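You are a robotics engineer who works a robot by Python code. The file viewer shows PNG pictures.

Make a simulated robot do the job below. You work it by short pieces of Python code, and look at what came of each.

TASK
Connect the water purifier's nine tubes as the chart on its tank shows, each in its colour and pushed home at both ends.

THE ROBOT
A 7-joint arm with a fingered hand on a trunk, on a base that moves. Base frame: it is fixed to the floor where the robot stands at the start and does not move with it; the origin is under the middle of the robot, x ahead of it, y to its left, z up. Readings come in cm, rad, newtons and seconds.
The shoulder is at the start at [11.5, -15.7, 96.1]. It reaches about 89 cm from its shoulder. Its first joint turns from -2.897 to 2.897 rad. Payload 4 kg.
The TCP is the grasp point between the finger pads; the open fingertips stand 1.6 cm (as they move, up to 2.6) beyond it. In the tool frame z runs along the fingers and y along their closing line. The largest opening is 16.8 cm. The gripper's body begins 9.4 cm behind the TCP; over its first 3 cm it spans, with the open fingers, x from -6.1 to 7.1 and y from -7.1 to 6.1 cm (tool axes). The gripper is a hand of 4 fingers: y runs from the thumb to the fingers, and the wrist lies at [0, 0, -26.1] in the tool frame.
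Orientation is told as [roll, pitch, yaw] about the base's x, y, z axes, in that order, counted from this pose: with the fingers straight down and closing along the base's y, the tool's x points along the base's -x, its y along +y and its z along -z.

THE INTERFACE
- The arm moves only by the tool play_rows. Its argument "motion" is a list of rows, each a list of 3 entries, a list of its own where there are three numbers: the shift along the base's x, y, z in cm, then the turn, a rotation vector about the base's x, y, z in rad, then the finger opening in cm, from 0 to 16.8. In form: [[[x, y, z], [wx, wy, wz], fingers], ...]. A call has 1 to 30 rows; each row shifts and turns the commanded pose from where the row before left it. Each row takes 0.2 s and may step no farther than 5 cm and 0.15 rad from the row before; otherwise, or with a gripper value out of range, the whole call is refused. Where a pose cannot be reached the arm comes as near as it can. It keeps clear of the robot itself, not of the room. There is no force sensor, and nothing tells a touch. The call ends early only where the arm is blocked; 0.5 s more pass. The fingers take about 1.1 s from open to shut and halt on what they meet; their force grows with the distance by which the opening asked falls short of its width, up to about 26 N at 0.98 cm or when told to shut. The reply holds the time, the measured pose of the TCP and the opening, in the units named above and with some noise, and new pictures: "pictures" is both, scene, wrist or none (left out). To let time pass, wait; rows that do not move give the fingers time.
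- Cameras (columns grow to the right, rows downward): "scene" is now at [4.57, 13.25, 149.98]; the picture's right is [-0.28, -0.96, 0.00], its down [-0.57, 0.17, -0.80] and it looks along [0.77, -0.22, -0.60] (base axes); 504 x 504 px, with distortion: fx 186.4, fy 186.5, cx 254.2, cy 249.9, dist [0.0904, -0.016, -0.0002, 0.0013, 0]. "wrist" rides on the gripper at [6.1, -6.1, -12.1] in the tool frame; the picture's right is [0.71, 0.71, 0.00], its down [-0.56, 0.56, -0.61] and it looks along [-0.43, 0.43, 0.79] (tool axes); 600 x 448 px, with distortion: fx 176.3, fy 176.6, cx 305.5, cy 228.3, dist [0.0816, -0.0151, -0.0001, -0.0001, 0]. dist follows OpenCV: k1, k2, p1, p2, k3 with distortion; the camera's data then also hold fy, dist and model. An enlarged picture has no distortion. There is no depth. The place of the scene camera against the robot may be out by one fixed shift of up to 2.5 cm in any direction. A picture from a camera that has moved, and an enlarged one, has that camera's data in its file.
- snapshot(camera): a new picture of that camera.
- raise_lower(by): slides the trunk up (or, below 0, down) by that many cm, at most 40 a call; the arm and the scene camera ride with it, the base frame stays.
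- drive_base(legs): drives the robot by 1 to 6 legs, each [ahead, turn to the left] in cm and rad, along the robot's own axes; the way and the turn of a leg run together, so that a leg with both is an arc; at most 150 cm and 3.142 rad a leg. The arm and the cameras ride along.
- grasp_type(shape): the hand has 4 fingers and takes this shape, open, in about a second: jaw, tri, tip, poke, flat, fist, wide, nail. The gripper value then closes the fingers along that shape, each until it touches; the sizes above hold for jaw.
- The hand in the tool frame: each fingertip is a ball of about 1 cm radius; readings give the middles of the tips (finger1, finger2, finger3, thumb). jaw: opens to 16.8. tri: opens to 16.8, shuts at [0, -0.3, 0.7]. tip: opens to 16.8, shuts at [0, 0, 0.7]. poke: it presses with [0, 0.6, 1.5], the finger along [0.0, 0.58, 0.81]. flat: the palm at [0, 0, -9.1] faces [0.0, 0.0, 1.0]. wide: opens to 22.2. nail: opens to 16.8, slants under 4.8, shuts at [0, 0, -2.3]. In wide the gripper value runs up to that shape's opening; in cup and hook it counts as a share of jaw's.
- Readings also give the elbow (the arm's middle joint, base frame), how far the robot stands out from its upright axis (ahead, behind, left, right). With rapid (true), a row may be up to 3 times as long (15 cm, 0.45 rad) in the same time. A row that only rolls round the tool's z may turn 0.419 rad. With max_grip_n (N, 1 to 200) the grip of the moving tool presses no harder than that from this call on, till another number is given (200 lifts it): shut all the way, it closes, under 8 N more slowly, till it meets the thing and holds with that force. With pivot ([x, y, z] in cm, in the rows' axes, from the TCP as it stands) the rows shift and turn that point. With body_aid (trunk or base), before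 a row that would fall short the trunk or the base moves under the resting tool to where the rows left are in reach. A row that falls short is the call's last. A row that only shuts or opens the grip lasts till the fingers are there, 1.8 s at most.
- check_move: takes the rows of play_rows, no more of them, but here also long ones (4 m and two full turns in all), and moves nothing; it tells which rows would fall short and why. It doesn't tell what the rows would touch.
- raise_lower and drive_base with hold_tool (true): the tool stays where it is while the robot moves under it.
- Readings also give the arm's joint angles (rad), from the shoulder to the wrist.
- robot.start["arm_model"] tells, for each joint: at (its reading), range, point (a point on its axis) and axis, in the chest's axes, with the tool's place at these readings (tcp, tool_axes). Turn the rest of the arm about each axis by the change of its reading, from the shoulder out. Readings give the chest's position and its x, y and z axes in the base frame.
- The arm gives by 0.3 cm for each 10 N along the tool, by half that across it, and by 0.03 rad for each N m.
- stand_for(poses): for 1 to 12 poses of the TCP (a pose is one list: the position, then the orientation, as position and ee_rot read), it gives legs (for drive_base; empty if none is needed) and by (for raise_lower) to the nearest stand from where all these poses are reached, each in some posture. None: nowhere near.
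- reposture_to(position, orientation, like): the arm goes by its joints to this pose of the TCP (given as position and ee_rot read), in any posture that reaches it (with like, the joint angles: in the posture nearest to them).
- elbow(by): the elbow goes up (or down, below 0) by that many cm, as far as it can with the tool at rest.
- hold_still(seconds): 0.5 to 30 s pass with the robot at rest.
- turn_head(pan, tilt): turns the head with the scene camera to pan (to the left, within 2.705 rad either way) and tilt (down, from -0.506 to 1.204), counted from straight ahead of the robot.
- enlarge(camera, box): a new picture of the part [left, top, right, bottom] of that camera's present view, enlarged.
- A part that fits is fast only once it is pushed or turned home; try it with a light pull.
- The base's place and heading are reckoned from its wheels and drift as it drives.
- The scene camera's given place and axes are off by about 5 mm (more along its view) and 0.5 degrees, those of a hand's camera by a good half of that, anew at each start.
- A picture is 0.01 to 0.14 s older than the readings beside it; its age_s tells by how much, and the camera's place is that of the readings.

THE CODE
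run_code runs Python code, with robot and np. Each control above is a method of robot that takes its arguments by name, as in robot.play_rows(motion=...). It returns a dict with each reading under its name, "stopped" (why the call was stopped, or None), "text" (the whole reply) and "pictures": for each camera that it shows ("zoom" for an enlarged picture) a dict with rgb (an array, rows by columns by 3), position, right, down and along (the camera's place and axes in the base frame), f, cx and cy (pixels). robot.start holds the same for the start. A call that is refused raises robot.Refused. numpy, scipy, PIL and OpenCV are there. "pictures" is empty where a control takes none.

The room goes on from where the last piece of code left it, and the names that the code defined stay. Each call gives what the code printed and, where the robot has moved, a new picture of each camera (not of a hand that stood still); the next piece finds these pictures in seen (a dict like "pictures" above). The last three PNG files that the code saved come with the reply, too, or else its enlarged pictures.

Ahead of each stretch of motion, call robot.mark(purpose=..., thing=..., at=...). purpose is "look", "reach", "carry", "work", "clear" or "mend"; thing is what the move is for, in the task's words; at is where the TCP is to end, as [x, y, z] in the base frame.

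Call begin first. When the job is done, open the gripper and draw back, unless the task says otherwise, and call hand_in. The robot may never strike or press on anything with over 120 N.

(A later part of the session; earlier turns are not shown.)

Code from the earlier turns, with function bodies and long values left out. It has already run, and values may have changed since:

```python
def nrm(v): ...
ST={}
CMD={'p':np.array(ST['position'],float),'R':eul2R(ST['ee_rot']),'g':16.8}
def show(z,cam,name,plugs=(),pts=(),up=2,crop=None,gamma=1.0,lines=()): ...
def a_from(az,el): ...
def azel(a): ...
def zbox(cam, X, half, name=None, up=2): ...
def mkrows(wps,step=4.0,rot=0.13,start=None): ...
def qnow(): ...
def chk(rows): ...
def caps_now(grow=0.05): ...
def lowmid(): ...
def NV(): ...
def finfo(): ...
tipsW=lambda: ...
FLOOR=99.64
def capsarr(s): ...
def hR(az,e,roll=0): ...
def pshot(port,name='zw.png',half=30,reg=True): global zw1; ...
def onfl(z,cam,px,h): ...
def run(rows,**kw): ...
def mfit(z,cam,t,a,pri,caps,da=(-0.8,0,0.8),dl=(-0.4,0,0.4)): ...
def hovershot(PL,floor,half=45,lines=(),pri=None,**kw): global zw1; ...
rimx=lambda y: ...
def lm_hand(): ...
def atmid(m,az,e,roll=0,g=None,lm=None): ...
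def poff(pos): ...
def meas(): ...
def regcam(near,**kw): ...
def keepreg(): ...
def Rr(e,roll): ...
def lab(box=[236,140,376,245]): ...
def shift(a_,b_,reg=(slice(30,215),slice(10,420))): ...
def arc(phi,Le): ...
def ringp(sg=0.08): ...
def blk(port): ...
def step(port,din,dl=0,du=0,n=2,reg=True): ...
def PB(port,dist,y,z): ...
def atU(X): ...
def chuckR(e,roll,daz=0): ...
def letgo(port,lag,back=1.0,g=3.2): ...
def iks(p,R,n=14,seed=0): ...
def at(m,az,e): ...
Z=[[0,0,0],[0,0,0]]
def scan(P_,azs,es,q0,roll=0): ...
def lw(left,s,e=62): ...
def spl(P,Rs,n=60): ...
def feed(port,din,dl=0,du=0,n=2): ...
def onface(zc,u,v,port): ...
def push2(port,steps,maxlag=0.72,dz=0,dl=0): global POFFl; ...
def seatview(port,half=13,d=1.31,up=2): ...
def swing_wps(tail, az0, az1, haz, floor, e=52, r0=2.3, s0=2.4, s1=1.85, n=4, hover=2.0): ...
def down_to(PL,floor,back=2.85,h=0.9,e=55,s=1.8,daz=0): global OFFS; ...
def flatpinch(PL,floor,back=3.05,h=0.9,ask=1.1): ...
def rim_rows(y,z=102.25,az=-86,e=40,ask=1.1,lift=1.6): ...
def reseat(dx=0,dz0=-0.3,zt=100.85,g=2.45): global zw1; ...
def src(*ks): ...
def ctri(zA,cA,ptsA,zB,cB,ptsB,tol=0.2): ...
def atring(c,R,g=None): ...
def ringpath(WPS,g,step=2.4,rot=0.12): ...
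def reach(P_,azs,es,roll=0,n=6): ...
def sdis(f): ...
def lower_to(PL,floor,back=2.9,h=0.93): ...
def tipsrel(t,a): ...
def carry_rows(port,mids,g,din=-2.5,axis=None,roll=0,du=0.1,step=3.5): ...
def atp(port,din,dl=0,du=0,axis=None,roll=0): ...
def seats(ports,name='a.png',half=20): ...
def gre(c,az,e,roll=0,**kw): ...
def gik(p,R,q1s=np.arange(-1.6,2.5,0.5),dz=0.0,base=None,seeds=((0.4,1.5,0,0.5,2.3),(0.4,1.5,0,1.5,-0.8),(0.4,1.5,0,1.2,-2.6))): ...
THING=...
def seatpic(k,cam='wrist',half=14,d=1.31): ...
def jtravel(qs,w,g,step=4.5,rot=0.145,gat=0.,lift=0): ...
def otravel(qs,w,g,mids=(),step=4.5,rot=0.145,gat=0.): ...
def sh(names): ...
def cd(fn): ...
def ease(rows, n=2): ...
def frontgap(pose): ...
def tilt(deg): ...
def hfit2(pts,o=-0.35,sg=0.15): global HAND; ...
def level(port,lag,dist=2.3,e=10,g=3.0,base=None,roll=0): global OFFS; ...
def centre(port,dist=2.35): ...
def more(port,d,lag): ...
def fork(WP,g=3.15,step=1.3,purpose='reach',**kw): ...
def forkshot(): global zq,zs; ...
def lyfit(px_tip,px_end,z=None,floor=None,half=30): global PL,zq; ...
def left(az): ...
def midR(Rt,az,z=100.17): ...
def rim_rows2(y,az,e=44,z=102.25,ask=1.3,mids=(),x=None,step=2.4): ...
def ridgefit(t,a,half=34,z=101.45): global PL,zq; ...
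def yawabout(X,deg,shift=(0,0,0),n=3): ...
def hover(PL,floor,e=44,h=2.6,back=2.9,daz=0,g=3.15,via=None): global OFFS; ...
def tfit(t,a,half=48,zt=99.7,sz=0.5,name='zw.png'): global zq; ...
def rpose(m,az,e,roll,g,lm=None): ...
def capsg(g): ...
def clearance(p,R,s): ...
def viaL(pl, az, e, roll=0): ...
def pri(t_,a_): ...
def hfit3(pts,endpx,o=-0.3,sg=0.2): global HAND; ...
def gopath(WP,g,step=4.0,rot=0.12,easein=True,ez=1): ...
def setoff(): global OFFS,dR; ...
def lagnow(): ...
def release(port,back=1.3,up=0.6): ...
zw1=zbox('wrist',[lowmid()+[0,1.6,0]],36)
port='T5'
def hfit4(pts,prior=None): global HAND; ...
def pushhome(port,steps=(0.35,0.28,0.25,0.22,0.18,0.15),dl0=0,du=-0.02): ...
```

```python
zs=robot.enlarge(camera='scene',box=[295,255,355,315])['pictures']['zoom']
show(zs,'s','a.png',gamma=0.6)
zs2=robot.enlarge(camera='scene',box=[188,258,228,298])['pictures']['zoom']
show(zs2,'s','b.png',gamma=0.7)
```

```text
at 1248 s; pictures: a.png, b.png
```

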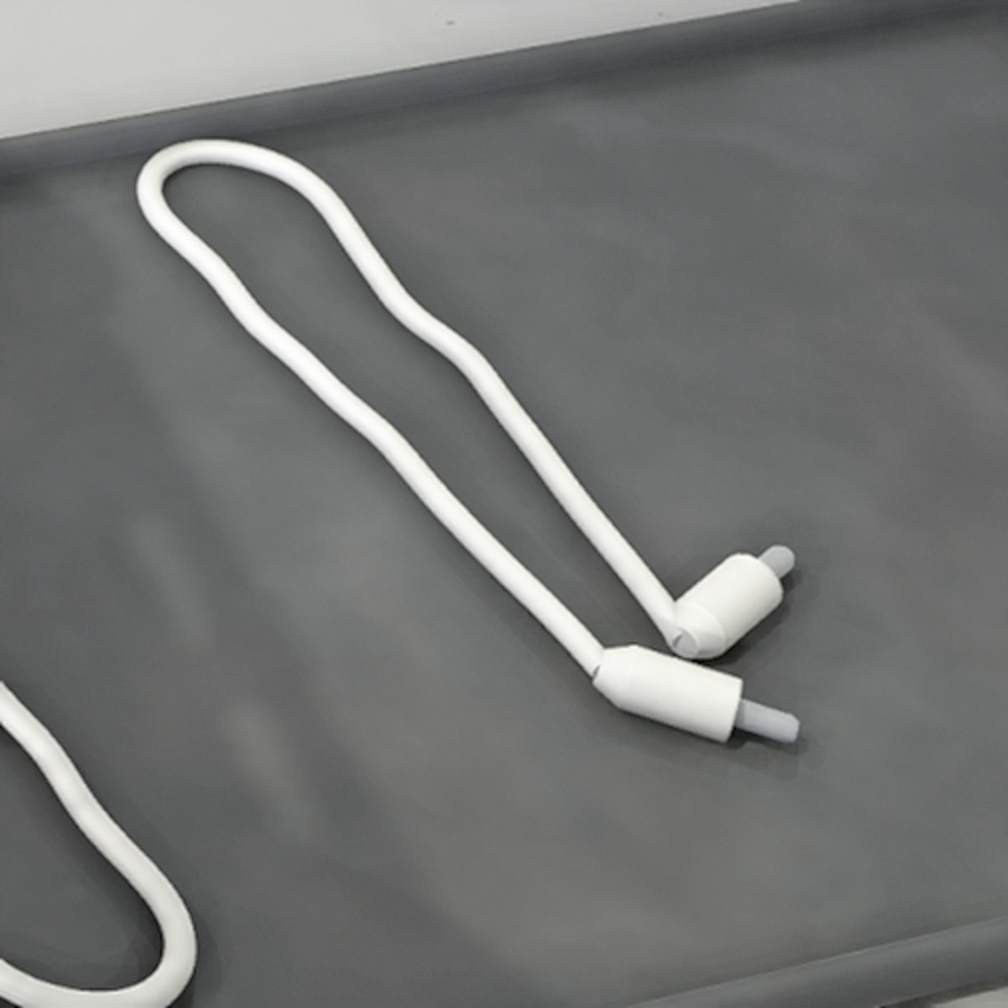

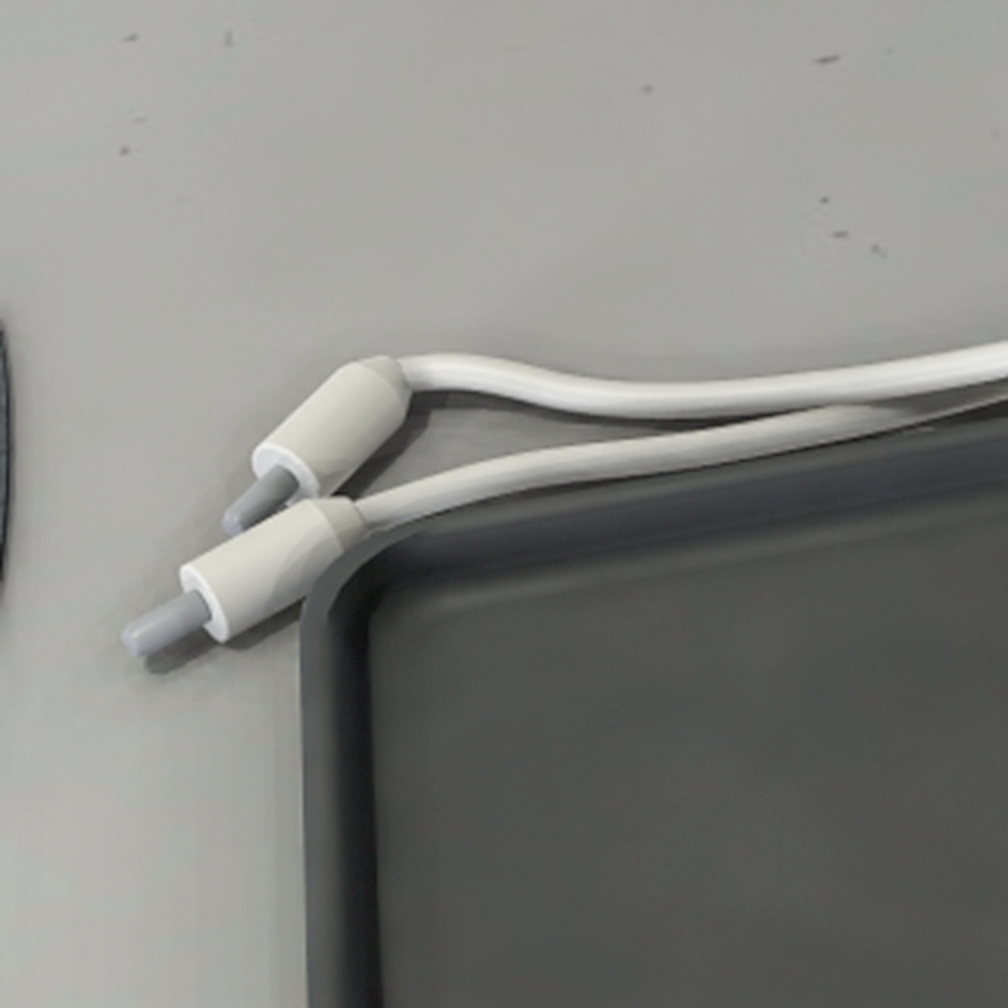

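```python
X=np.array(onfl(zs,'s',[(788,555),(682,640),(797,730),(597,672),(470,355),(375,425),(200,150)],FLOOR+0.7)); print(X)
A1=(X[0],nrm(X[0]-X[1])); A2=(X[2],nrm(X[2]-X[3]))
for t,a in (A1,A2):
    az=np.degrees(azel(a)[0]); print(t,az)
    c=t-a*2.9+[0,0,1.3]
    print([gre(c,az,e_) for e_ in (44,52,60)])
for y in (-28,-34,-40,-46):
    print(y,gre((rimx(y),y,102.5),-88,42))
print(qnow())
for x in (52,58,64):
    print(x, gre((x,-55.5,102.5),-2,42))
```

```text
[[ 56.58 -33.63 100.34]
 [ 55.07 -29.81 100.34]
 [ 52.23 -30.7  100.34]
 [ 54.8  -27.48 100.34]
 [ 64.27 -30.19 100.34]
 [ 62.8  -26.71 100.34]
 [ 72.99 -27.53 100.34]]
[ 56.58 -33.63 100.34] -68.44458614052037
['0.36 [-1.1, 2.0, 0.3, 2.0, 0.2, 0.1, 2.6] n4', '0.41 [-0.6, 1.6, 0.1, 2.2, 0.1, 0.3, 2.5] n3', '0.53 [-0.6, 1.6, 0.1, 2.0, 0.1, 0.5, 2.5] n5']
[ 52.23 -30.7  100.34] -128.48420062397435
['0.24 [0.4, -0.4, 0.3, 2.1, 1.2, 0.9, -2.7] n3', '0.33 [0.4, -0.3, 0.2, 2.1, 1.1, 0.9, -2.7] n3', '0.45 [0.9, -0.9, 0.2, 2.0, 1.0, 1.1, -2.6] n4']
-28 0.10 [-0.6, 0.9, 0.7, 1.4, 0.9, 0.5, 2.9] n1
-34 0.22 [-0.6, 1.0, 0.8, 1.2, 0.9, 0.5, 2.8] n2
-40 0.37 [-0.6, 1.2, 0.9, 0.9, 0.8, 0.6, 2.6] n3
-46 0.25 [-0.1, 0.7, 0.7, 1.3, 0.8, 0.4, 2.8] n3
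[-0.32  0.47  0.18  1.67  0.01  0.15  2.32]
52 0.55 [1.9, -0.6, 0.6, 1.5, -0.9, 0.5, 1.8] n5
58 0.61 [1.9, -0.7, 0.7, 1.3, -0.9, 0.5, 1.9] n4
64 0.65 [1.9, -0.9, 0.9, 1.0, -0.8, 0.5, 2.1] n6
at 1248 s; pictures: none, as the robot has not moved
```

```python
t,a=A1
PL=(t,a)
OFFS=np.array([-0.55,0.35,0.5])
m=t-a*2.5; m[2]=FLOOR+3.6
w=atmid(m,-74,60,0,3.1)
print(w[0])
WP=[(CMD['p']+[-1.2,0,3.0],CMD['R']),((86,-5,125),-10,28),((73,-14,121),-32,40),((61,-26,112),-62,54),(w[0],w[1])]
rows,ok=gopath(WP,3.4,step=4.5,rot=0.14,easein=False,ez=2)
for r_ in rows[len(rows)//2:]: r_[2]=3.1
print(len(rows))
if ok:
    robot.mark(purpose='reach',thing=THING,at=w[0].tolist())
    run(rows,max_grip_n=8)
    PL=hovershot(PL,FLOOR,half=55)
    print(ST.get('elbow'))
```

```text
[ 56.59 -32.94 104.28]
17 rows: every row is in reach
17
t 1251.7 stop None cmd [ 56.59 -32.94 104.28] read-cmd [-0.68  0.34  0.55] g 3.15 q [-0.06  0.93 -0.15  2.19  0.26  0.61  2.6 ]
   err [-0.56  0.16  0.39] [ 0.01 -0.   -0.01]
fit tip [ 56.8  -33.64 100.12] az,el [-67.   -1.8] n [86] med 0.49 sd [0.01 0.01 0.1 ] [0.26 0.85] {}
score 70.5
back,left,up [ 2.33 -0.2   2.99]
[36.52, 1.37, 137.33]
at 1252 s; pictures: scene, wrist, zw.png
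```

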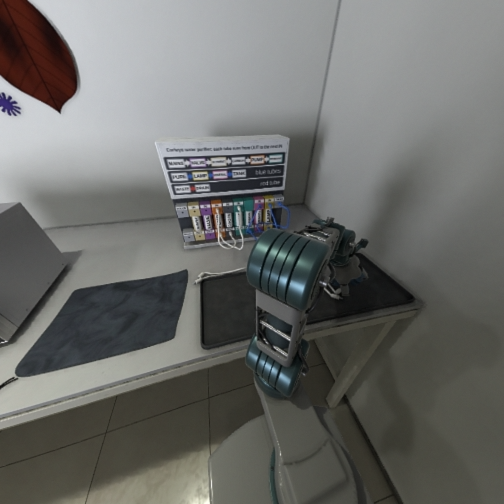

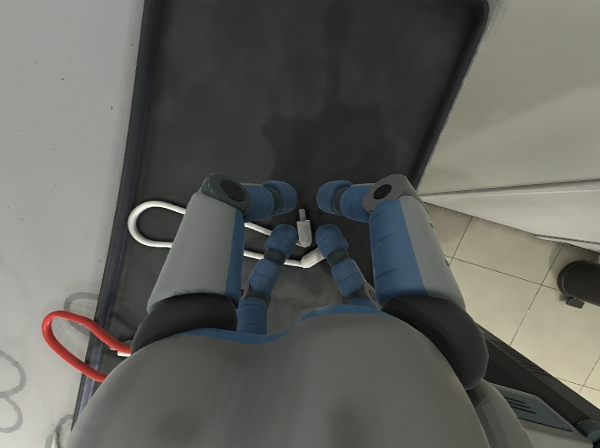

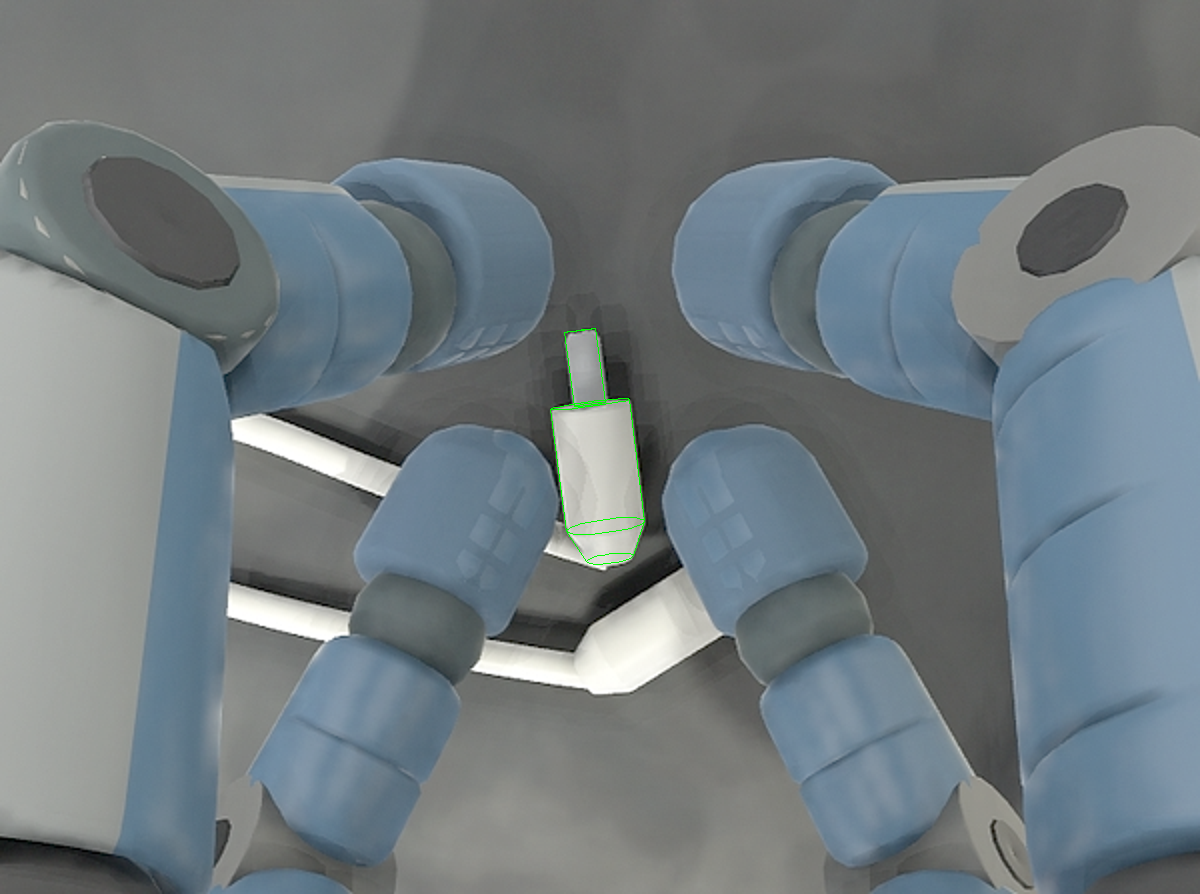

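```python
T1=np.array(onfl(zw1,'w',[(600,563),(560,545),(385,478),(240,425)],FLOOR+0.5))
S=np.array(onfl(zw1,'w',[(578,672),(700,607)],FLOOR+0.7)); sa=nrm(S[1]-S[0])
print(T1,S,np.degrees(azel(sa)))
t,a=PL
obs=[]
for s_ in np.linspace(0.3,6,20): obs.append((T1[0]+nrm(T1[2]-T1[0])*s_*[1,1,0]+[0,0,0.2-0.06*s_],0.3))
for s_ in np.linspace(0.6,2.5,6): obs.append((S[0]+sa*s_,0.7))
for s_ in np.linspace(2.8,3.9,4): obs.append((S[0]+sa*s_,0.3))
OB=np.array([o[0] for o in obs]); OR=np.array([o[1] for o in obs])
def clr(p,R,s):
    A,D,r=capsarr(s); r=r-0.13
    Sx=np.linspace(0,1,10)[:,None,None]
    X=((A[None]+Sx*D[None])@R.T+p).reshape(-1,3); rr=np.broadcast_to(r,(10,len(r))).reshape(-1)
    d=np.linalg.norm(X[:,None]-OB[None],axis=2)-rr[:,None]-OR[None]
    return d[:,:20].min().round(2), d[:,20:].min().round(2)
for az in (-67,-74,-81):
  for e in (54,60,66):
    o=[]
    for back in (2.0,2.4,2.8):
        R=hR(az,e); m=t-a*back; m[2]=FLOOR+0.93
        o.append((clr(m-R@np.array([-1.7,1.7,0.96])/2**.5,R,1.7)))
    print(az,e,[(float(x),float(y)) for x,y in o])
```

```text
[[ 55.34 -29.7  100.14]
 [ 56.12 -29.83 100.14]
 [ 59.46 -30.16 100.14]
 [ 62.18 -30.38 100.14]] [[ 55.18 -27.69 100.34]
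 [ 53.4  -29.46 100.34]] [-135.29    0.  ]
-67 54 [(-0.4, 0.39), (-0.57, 0.2), (-0.71, -0.06)]
-67 60 [(-0.32, 0.63), (-0.52, 0.33), (-0.69, 0.08)]
-67 66 [(-0.25, 0.77), (-0.47, 0.47), (-0.68, 0.22)]
-74 54 [(-0.31, 0.33), (-0.47, 0.04), (-0.64, -0.24)]
-74 60 [(-0.21, 0.48), (-0.41, 0.17), (-0.6, -0.1)]
-74 66 [(-0.13, 0.61), (-0.34, 0.31), (-0.57, 0.03)]
-81 54 [(-0.21, 0.1), (-0.37, -0.21), (-0.53, -0.46)]
-81 60 [(-0.09, 0.23), (-0.29, -0.07), (-0.48, -0.32)]
-81 66 [(0.01, 0.37), (-0.22, 0.07), (-0.43, -0.19)]
at 1252 s; pictures: none, as the robot has not moved
```

```python
setoff()
t,a=PL
m=t-nrm(a*[1,1,0])*2.2; m[2]=FLOOR+0.9
w0=atmid(m+[0,0,0.9]+nrm(a*[1,1,0])*0.25,-75,62.5,0,3.0); w1=atmid(m,-75,63,0,3.0)
rows=mkrows([(w0[0],w0[1],3.1,1.0),(w1[0],w1[1],3.1,0.4)],rot=0.1)
robot.mark(purpose='reach',thing=THING,at=w1[0].tolist())
run(rows,max_grip_n=8); finfo()
PL=hovershot(PL,FLOOR,half=44); tipsrel(*PL)
```

```text
t 1253.0 stop None cmd [ 56.8  -32.97 101.58] read-cmd [-0.59  0.24  0.54] g 3.15 q [-0.04  0.92 -0.08  2.2   0.23  0.59  2.63]
   err [-0.65  0.25  0.56] [ 0.01 -0.01 -0.01]
g 3.15 tips(u,w,z): cam side [ 1.83 -1.79  0.71] [1.79 1.76 0.54] far side [-1.71 -1.74  0.73] [-1.79  1.77  0.69] z world [102.32 100.71 100.73 102.48]
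fit tip [ 56.75 -33.5  100.54] az,el [-67.3   2. ] n [81] med 0.57 sd [0.01 0.01 0.07] [0.21 0.73] {}
score 60.6
back,left,up [ 2.17 -0.04  0.26]
tips back,left,up [[-0.79, -2.3, 1.75], [2.38, -1.79, 0.25], [1.97, 1.7, 0.26], [-1.19, 1.23, 1.9]] dist [2.89 1.81 1.72 2.26]
at 1253 s; pictures: scene, wrist, zw.png
```

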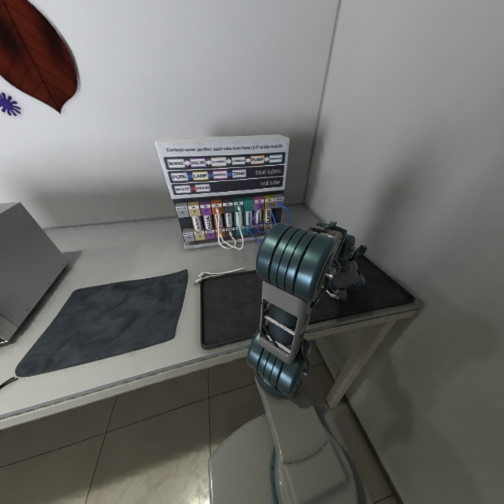

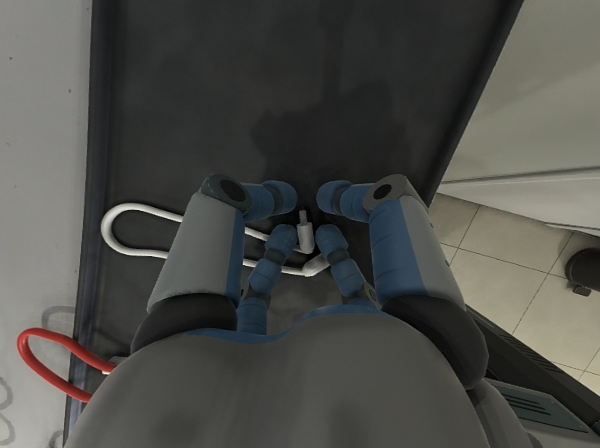

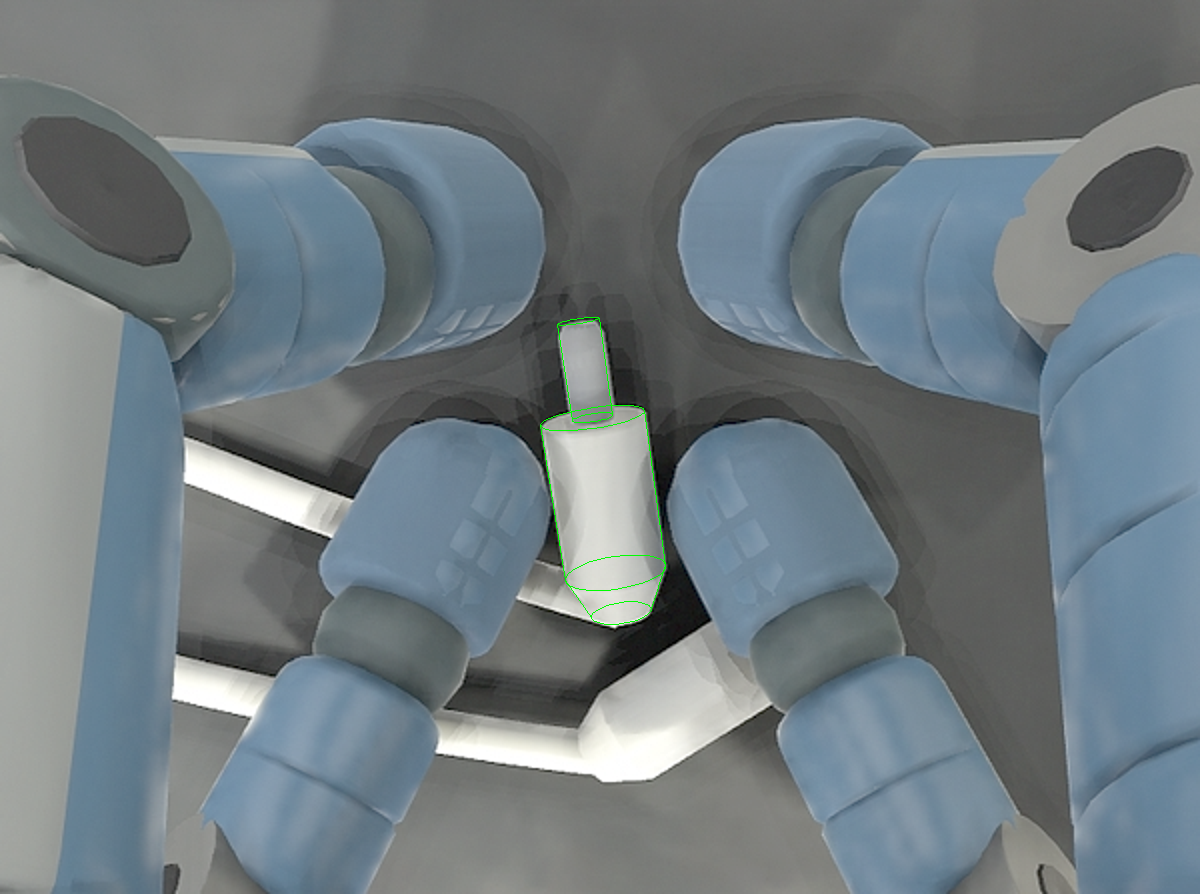

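```python
t,a=PL; ah=nrm(a*[1,1,0])
run([[(-ah*0.3+[0,0,-0.25]).tolist(),[0,0,0],3.1],Z+[2.6]],max_grip_n=8,quiet=True)
finfo(); print(meas()[0]-CMD['p'])
PL=hovershot(PL,FLOOR,half=44); tipsrel(*PL)
rows,p_=rim_rows2(-45,-91.5,e=46,mids=[((0.4,-1.2,2.2),-77,61),((5.5,-6.5,3.6),-82,56),((13,-11,3.6),-88,50)])
chk(rows); print(p_)
```

```text
g 2.63 tips(u,w,z): cam side [ 1.48 -1.38  0.6 ] [1.5  1.58 0.55] far side [-1.59 -1.58  0.57] [-1.62  1.51  0.55] z world [101.99 100.63 100.66 102.07]
[-0.55  0.35  0.55]
fit tip [ 56.5  -33.03 101.88] az,el [-67.9   3.9] n [75] med 1.1 sd [0.01 0.02 0.09] [0.27 1.05] {}
score 44.7
back,left,up [ 2.04  0.06 -1.06]
tips back,left,up [[-0.62, -1.65, 0.1], [2.22, -1.47, -1.07], [1.85, 1.59, -1.06], [-1.01, 1.29, 0.15]] dist [1.65 1.82 1.91 1.3 ]
14 rows: every row is in reach
[ 74.36 -45.76 103.25]
at 1255 s; pictures: scene, wrist, zw.png
```

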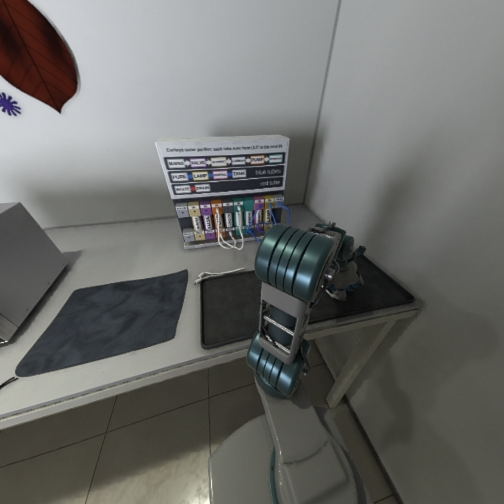

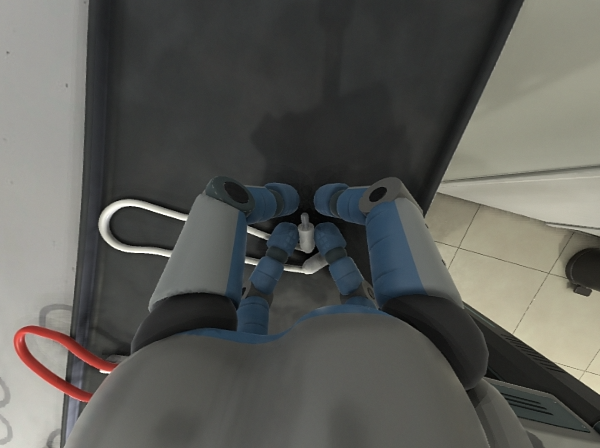

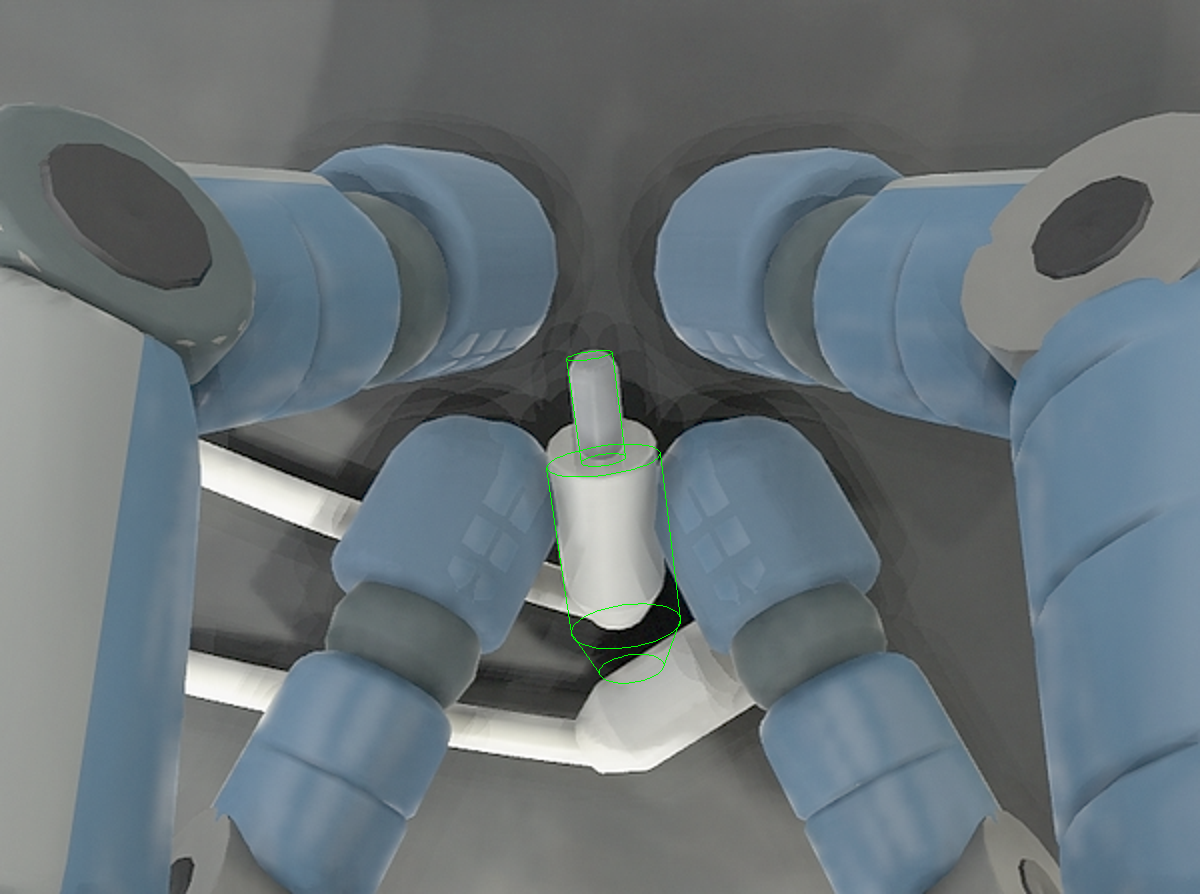

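```python
zq=zbox('wrist',[lowmid()],30)
X1=np.array(onfl(zw1,'w',[(618,615)],FLOOR+0.45)[0])
best=None
for el in (15,25):
    a0=a_from(np.radians(-69),np.radians(el)); t0=X1+a0*4.11
    t,a=mfit(zq,'w',t0,a0,lambda t_,a_:[((t_-3.5*a_)[2]-0.7*np.sqrt(1-a_[2]**2)-FLOOR)/0.1],caps_now(0.05),da=(-0.2,0,0.2),dl=(-0.1,0,0.1))
    tipsrel(t,a)
show(zq,'w','zw.png',[(t,a)],gamma=0.7); PL=(t,a)
```

```text
fit tip [ 56.45 -32.98 101.7 ] az,el [-70.4  24.6] n [70] med 0.85 sd [0.01 0.01 0.04] [0.13 0.26] {}
score 52.0
tips back,left,up [[-0.8, -1.59, -0.02], [2.27, -1.53, -0.11], [2.04, 1.54, -0.18], [-1.07, 1.36, -0.05]] dist [1.59 1.54 1.55 1.36]
fit tip [ 56.45 -32.98 101.7 ] az,el [-70.5  24.5] n [69] med 0.98 sd [0.01 0.01 0.04] [0.13 0.27] {}
score 52.2
tips back,left,up [[-0.81, -1.59, -0.02], [2.27, -1.53, -0.11], [2.04, 1.54, -0.17], [-1.07, 1.36, -0.05]] dist [1.59 1.54 1.55 1.37]
at 1255 s; pictures: zw.png
```

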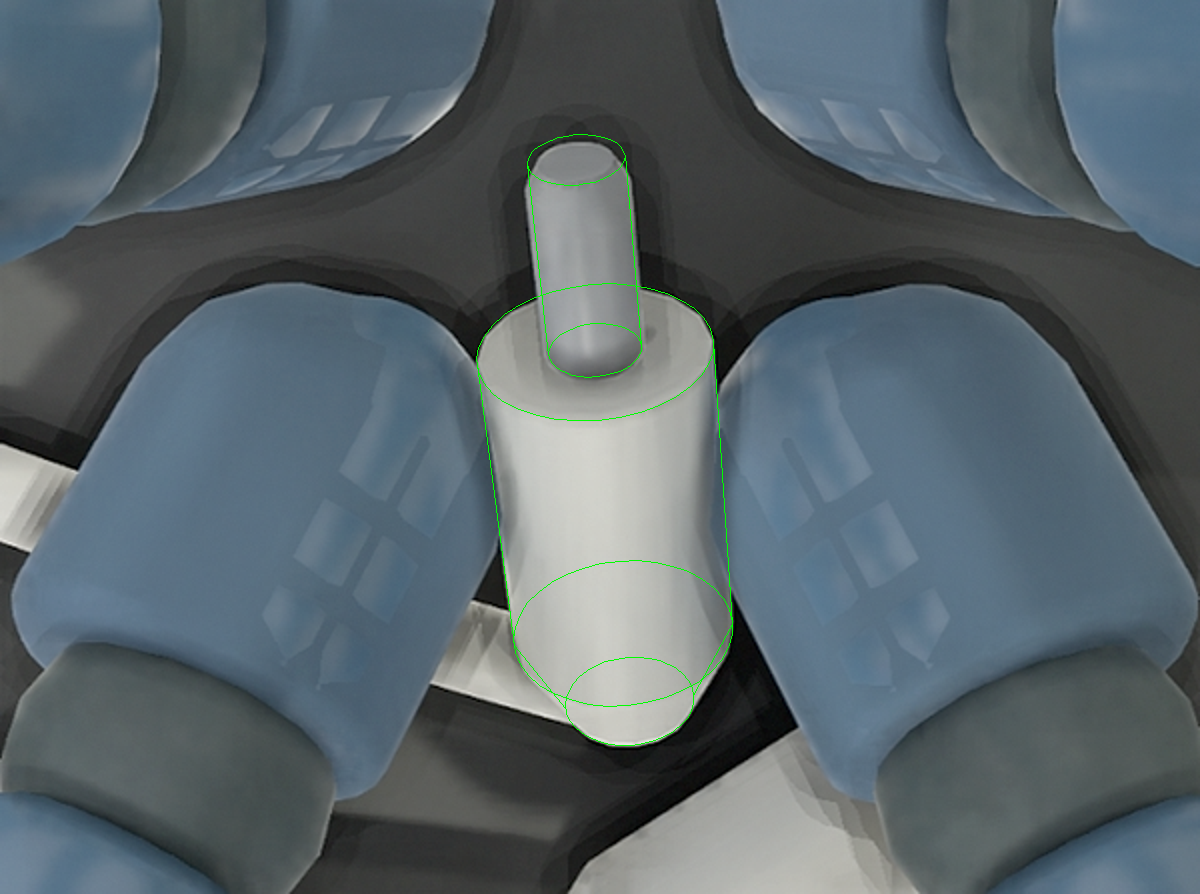

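```python
rows,p_=rim_rows2(-45,-91.5,e=62,z=102.75,ask=1.6,mids=[((0.4,-1.2,2.2),-77,63),((5.5,-6.5,3.6),-82,63),((13,-11,3.6),-88,62)])
c=chk(rows)
if 'every row' in c['text']:
    robot.mark(purpose='carry',thing=THING,at=p_.tolist())
    run([Z+[1.6]]*2+rows,max_grip_n=8)
    finfo(); print(lowmid(), rimx(-45)+0.14)
    zw1=zbox('wrist',[lowmid()],50); show(zw1,'w','zw.png',gamma=0.55,pts=[np.array([rimx(y)+0.14,y,100.75]) for y in (-40,-41,-42,-43,-49,-50,-51)])
```

```text
14 rows: every row is in reach
t 1258.8 stop None cmd [ 74.35 -46.12 103.53] read-cmd [-0.7   0.16  0.68] g 1.91 q [0.31 0.22 0.81 0.85 0.93 1.03 2.53]
   err [-0.61  0.18  0.41] [-0.   -0.01 -0.01]
g 1.91 tips(u,w,z): cam side [ 0.68 -0.65  0.21] [0.99 1.05 0.36] far side [-1.36 -1.37  0.61] [-1.46  1.43  0.74] z world [104.07 102.76 102.61 104.1 ]
[ 73.81 -45.02 102.69] 73.6785
at 1259 s; pictures: scene, wrist, zw.png
```

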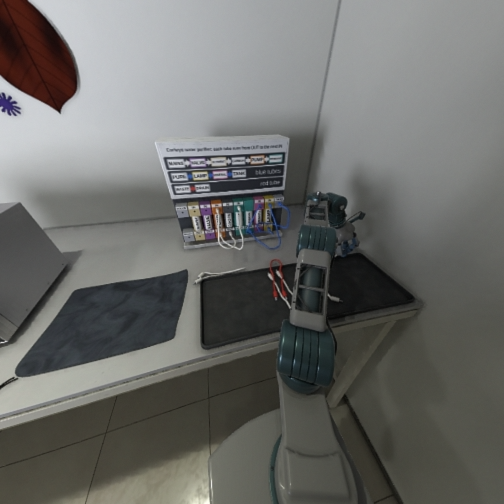

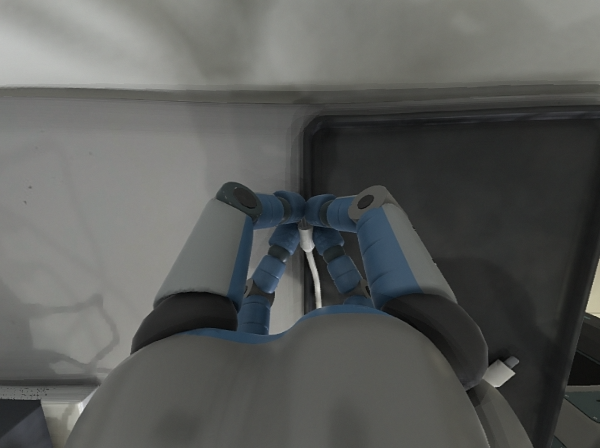

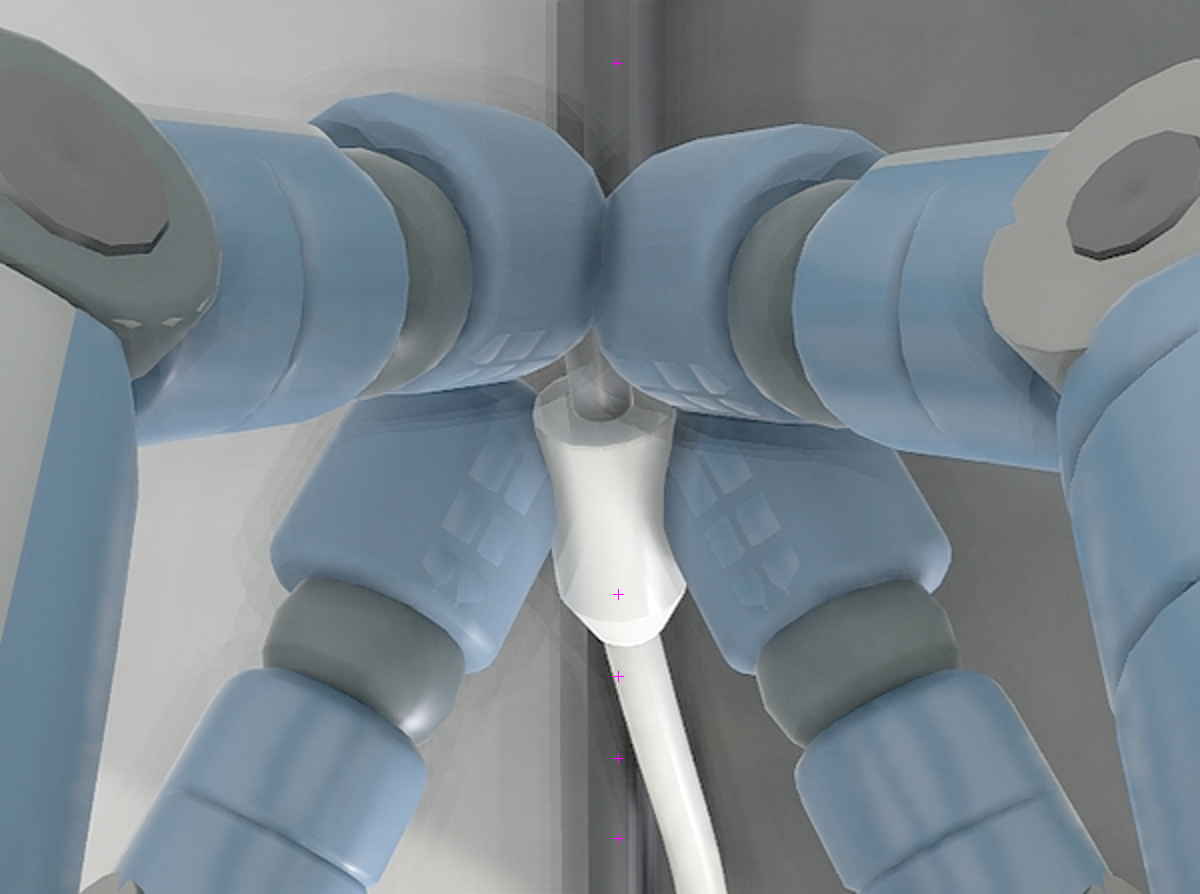

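```python
setoff(); m0=lowmid(); lm=lm_hand()
m1=np.array([rimx(-45)+0.2,m0[1],101.55])
W=[rpose(m1+[0.03,0,0.4],-91.5,61,0,1.6,lm)+(0.8,),rpose(m1,-91.5,57,0,1.6,lm)+(0.5,),rpose(m1,-91.5,50,0,1.6,lm),rpose(m1,-91.5,42,0,1.6,lm)]
rows=mkrows(W,rot=0.08)
c=chk(rows)
if 'every row' in c['text']:
    robot.mark(purpose='carry',thing=THING,at=W[-1][0].tolist())
    run(rows,max_grip_n=8); finfo(); print(lowmid())
    zw1=zbox('wrist',[lowmid()],44); show(zw1,'w','zw.png',gamma=0.55)
```

```text
6 rows: every row is in reach
t 1260.6 stop None cmd [ 74.31 -45.64 102.64] read-cmd [-0.68  0.24  0.52] g 1.73 q [0.03 0.46 0.72 1.26 0.86 0.51 2.79]
   err [-0.61  0.18  0.63] [ 0.01 -0.01 -0.01]
g 1.73 tips(u,w,z): cam side [ 0.68 -0.65  0.21] [1.12 1.07 0.56] far side [-1.06 -1.06  0.62] [-1.11  1.2   0.59] z world [103.61 102.05 102.04 103.71]
[ 73.82 -45.14 102.04]
at 1261 s; pictures: scene, wrist, zw.png
```

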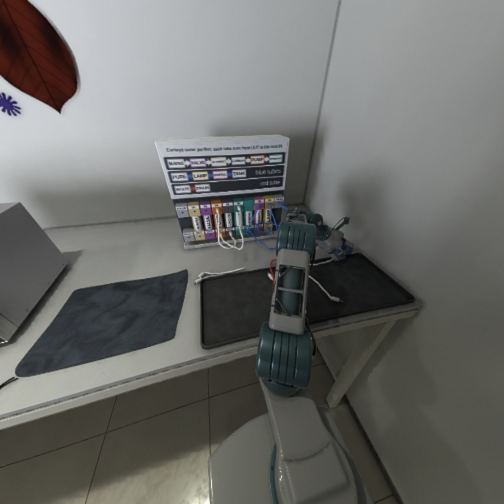

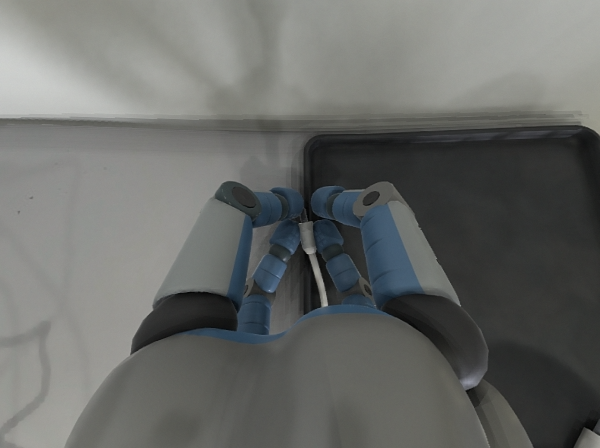

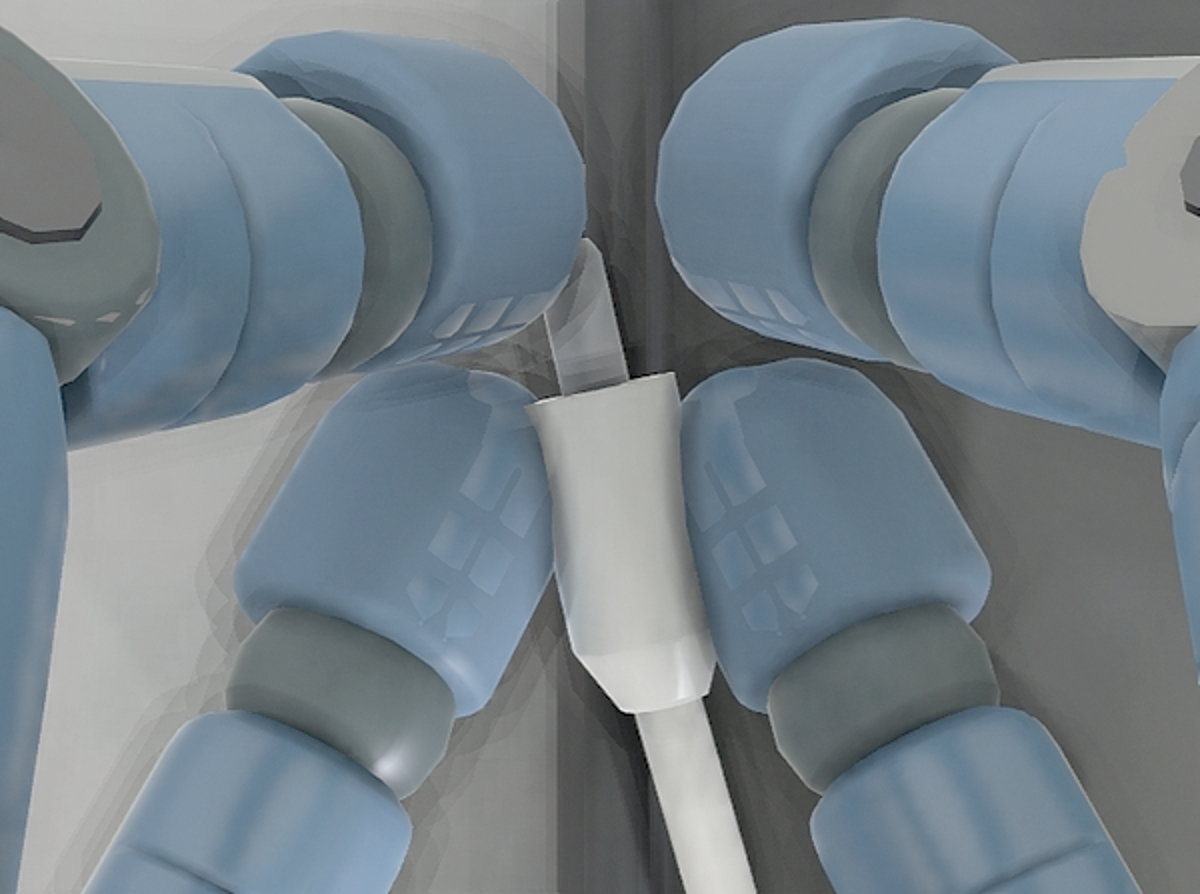

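```python
X0=np.array(onfl(zw1,'w',[(570,240)],101.9)[0]); X1=np.array(onfl(zw1,'w',[(665,706)],101.4)[0])
zq=zbox('wrist',[lowmid()],36)
t,a=mfit(zq,'w',X0,nrm(X0-X1),lambda t_,a_:[((t_-3.5*a_)[2]-101.45)/0.2],caps_now(0.05),da=(-0.3,0,0.3),dl=(-0.1,0,0.1))
tipsrel(t,a); show(zq,'w','zw.png',[(t,a)],gamma=0.6,pts=[np.array([rimx(y)+0.14,y,100.75]) for y in (-41,-42,-43,-47,-48)]); PL=(t,a)
```

```text
fit tip [ 73.01 -43.22 107.  ] az,el [145.8  65.5] n [38] med 1.58 sd [0.01 0.01 0.09] [0.65 0.81] {}
score 15.4
tips back,left,up [[3.75, 2.27, 0.06], [4.84, 1.75, -1.32], [5.62, 0.5, 0.38], [4.39, 1.83, 1.69]] dist [2.27 2.2  0.63 2.49]
at 1261 s; pictures: zw.png
```

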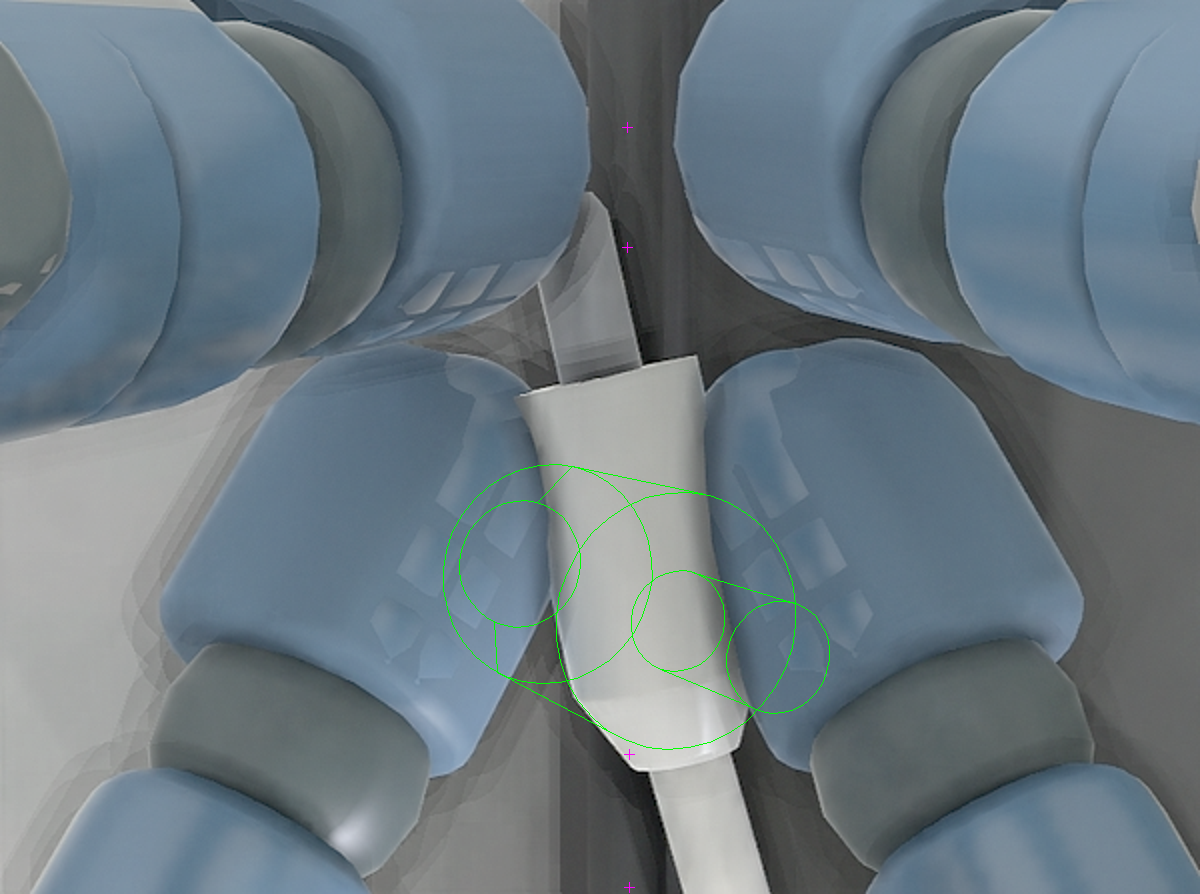

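```python
robot.mark(purpose='reach',thing=THING,at=(CMD['p']+[0.15,1.0,-0.9]).tolist())
run([[[0.15,0,-0.15],[0,0,0],1.6]],max_grip_n=8,quiet=True)
run([Z+[3.0]],max_grip_n=2,quiet=True)
finfo(); print(lowmid())
zw1=zbox('wrist',[lowmid()],40); show(zw1,'w','zw.png',gamma=0.55,pts=[np.array([rimx(y)+0.14,y,100.75]) for y in (-41,-42,-48,-49)])
```

```text
g 3.16 tips(u,w,z): cam side [ 1.8  -1.82  0.62] [1.68 1.68 0.61] far side [-1.73 -1.82  0.65] [-1.73  1.72  0.64] z world [103.82 101.19 101.22 103.76]
[ 73.76 -44.79 101.21]
at 1263 s; pictures: scene, wrist, zw.png
```

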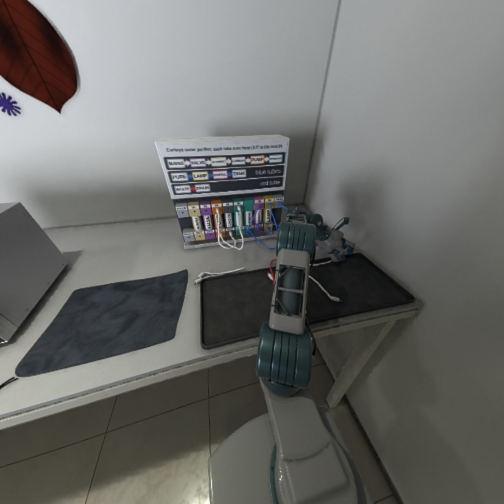

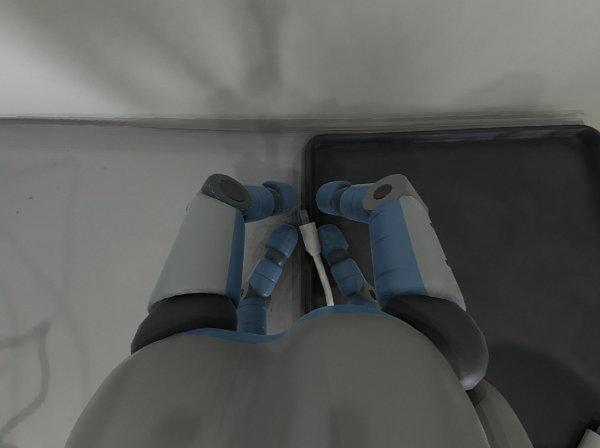

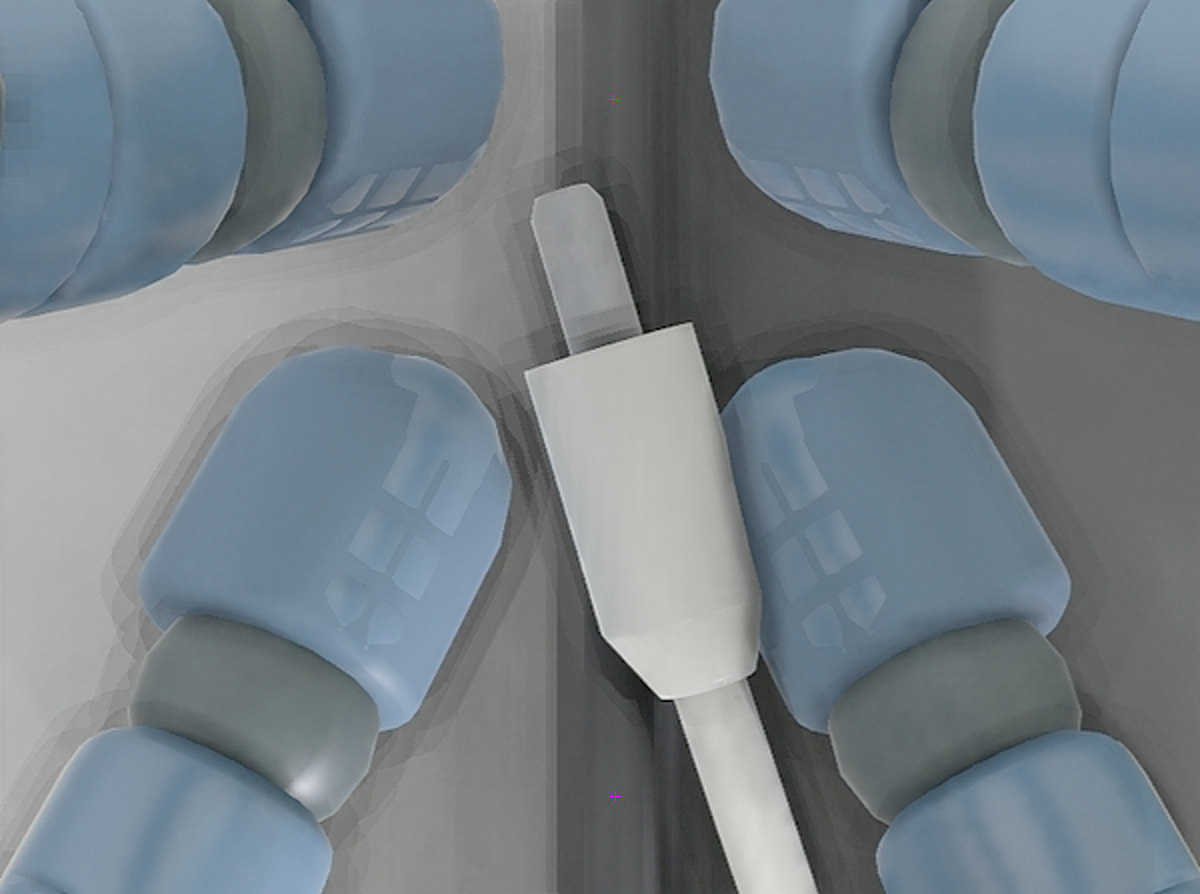

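```python
X0=np.array(onfl(zw1,'w',[(564,190)],101.9)[0]); X1=np.array(onfl(zw1,'w',[(708,690)],101.3)[0])
zq=zbox('wrist',[lowmid()],40)
t,a=mfit(zq,'w',X0,nrm(X0-X1),lambda t_,a_:[((t_-2.4*a_)[2]-101.45)/0.3],caps_now(-0.1),da=(-0.2,0,0.2),dl=(-0.1,0,0.1))
tipsrel(t,a); show(zq,'w','zw.png',[(t,a)],gamma=0.6); PL=(t,a); print(t-4.11*a, tipsW())
```

```text
fit tip [ 74.06 -46.84 102.06] az,el [-75.1  10.7] n [78] med 0.46 sd [0.01 0.01 0.04] [0.14 0.34] {}
score 66.6
tips back,left,up [[-0.03, -2.15, 1.78], [2.67, -1.46, -0.38], [1.68, 1.94, -0.54], [-0.92, 1.23, 1.55]] dist [2.79 1.51 2.01 1.98]
[ 73.02 -42.93 101.3 ] [[ 71.91 -47.1  103.82]
 [ 71.99 -44.74 101.19]
 [ 75.54 -44.84 101.22]
 [ 75.4  -47.11 103.76]]
at 1263 s; pictures: zw.png
```

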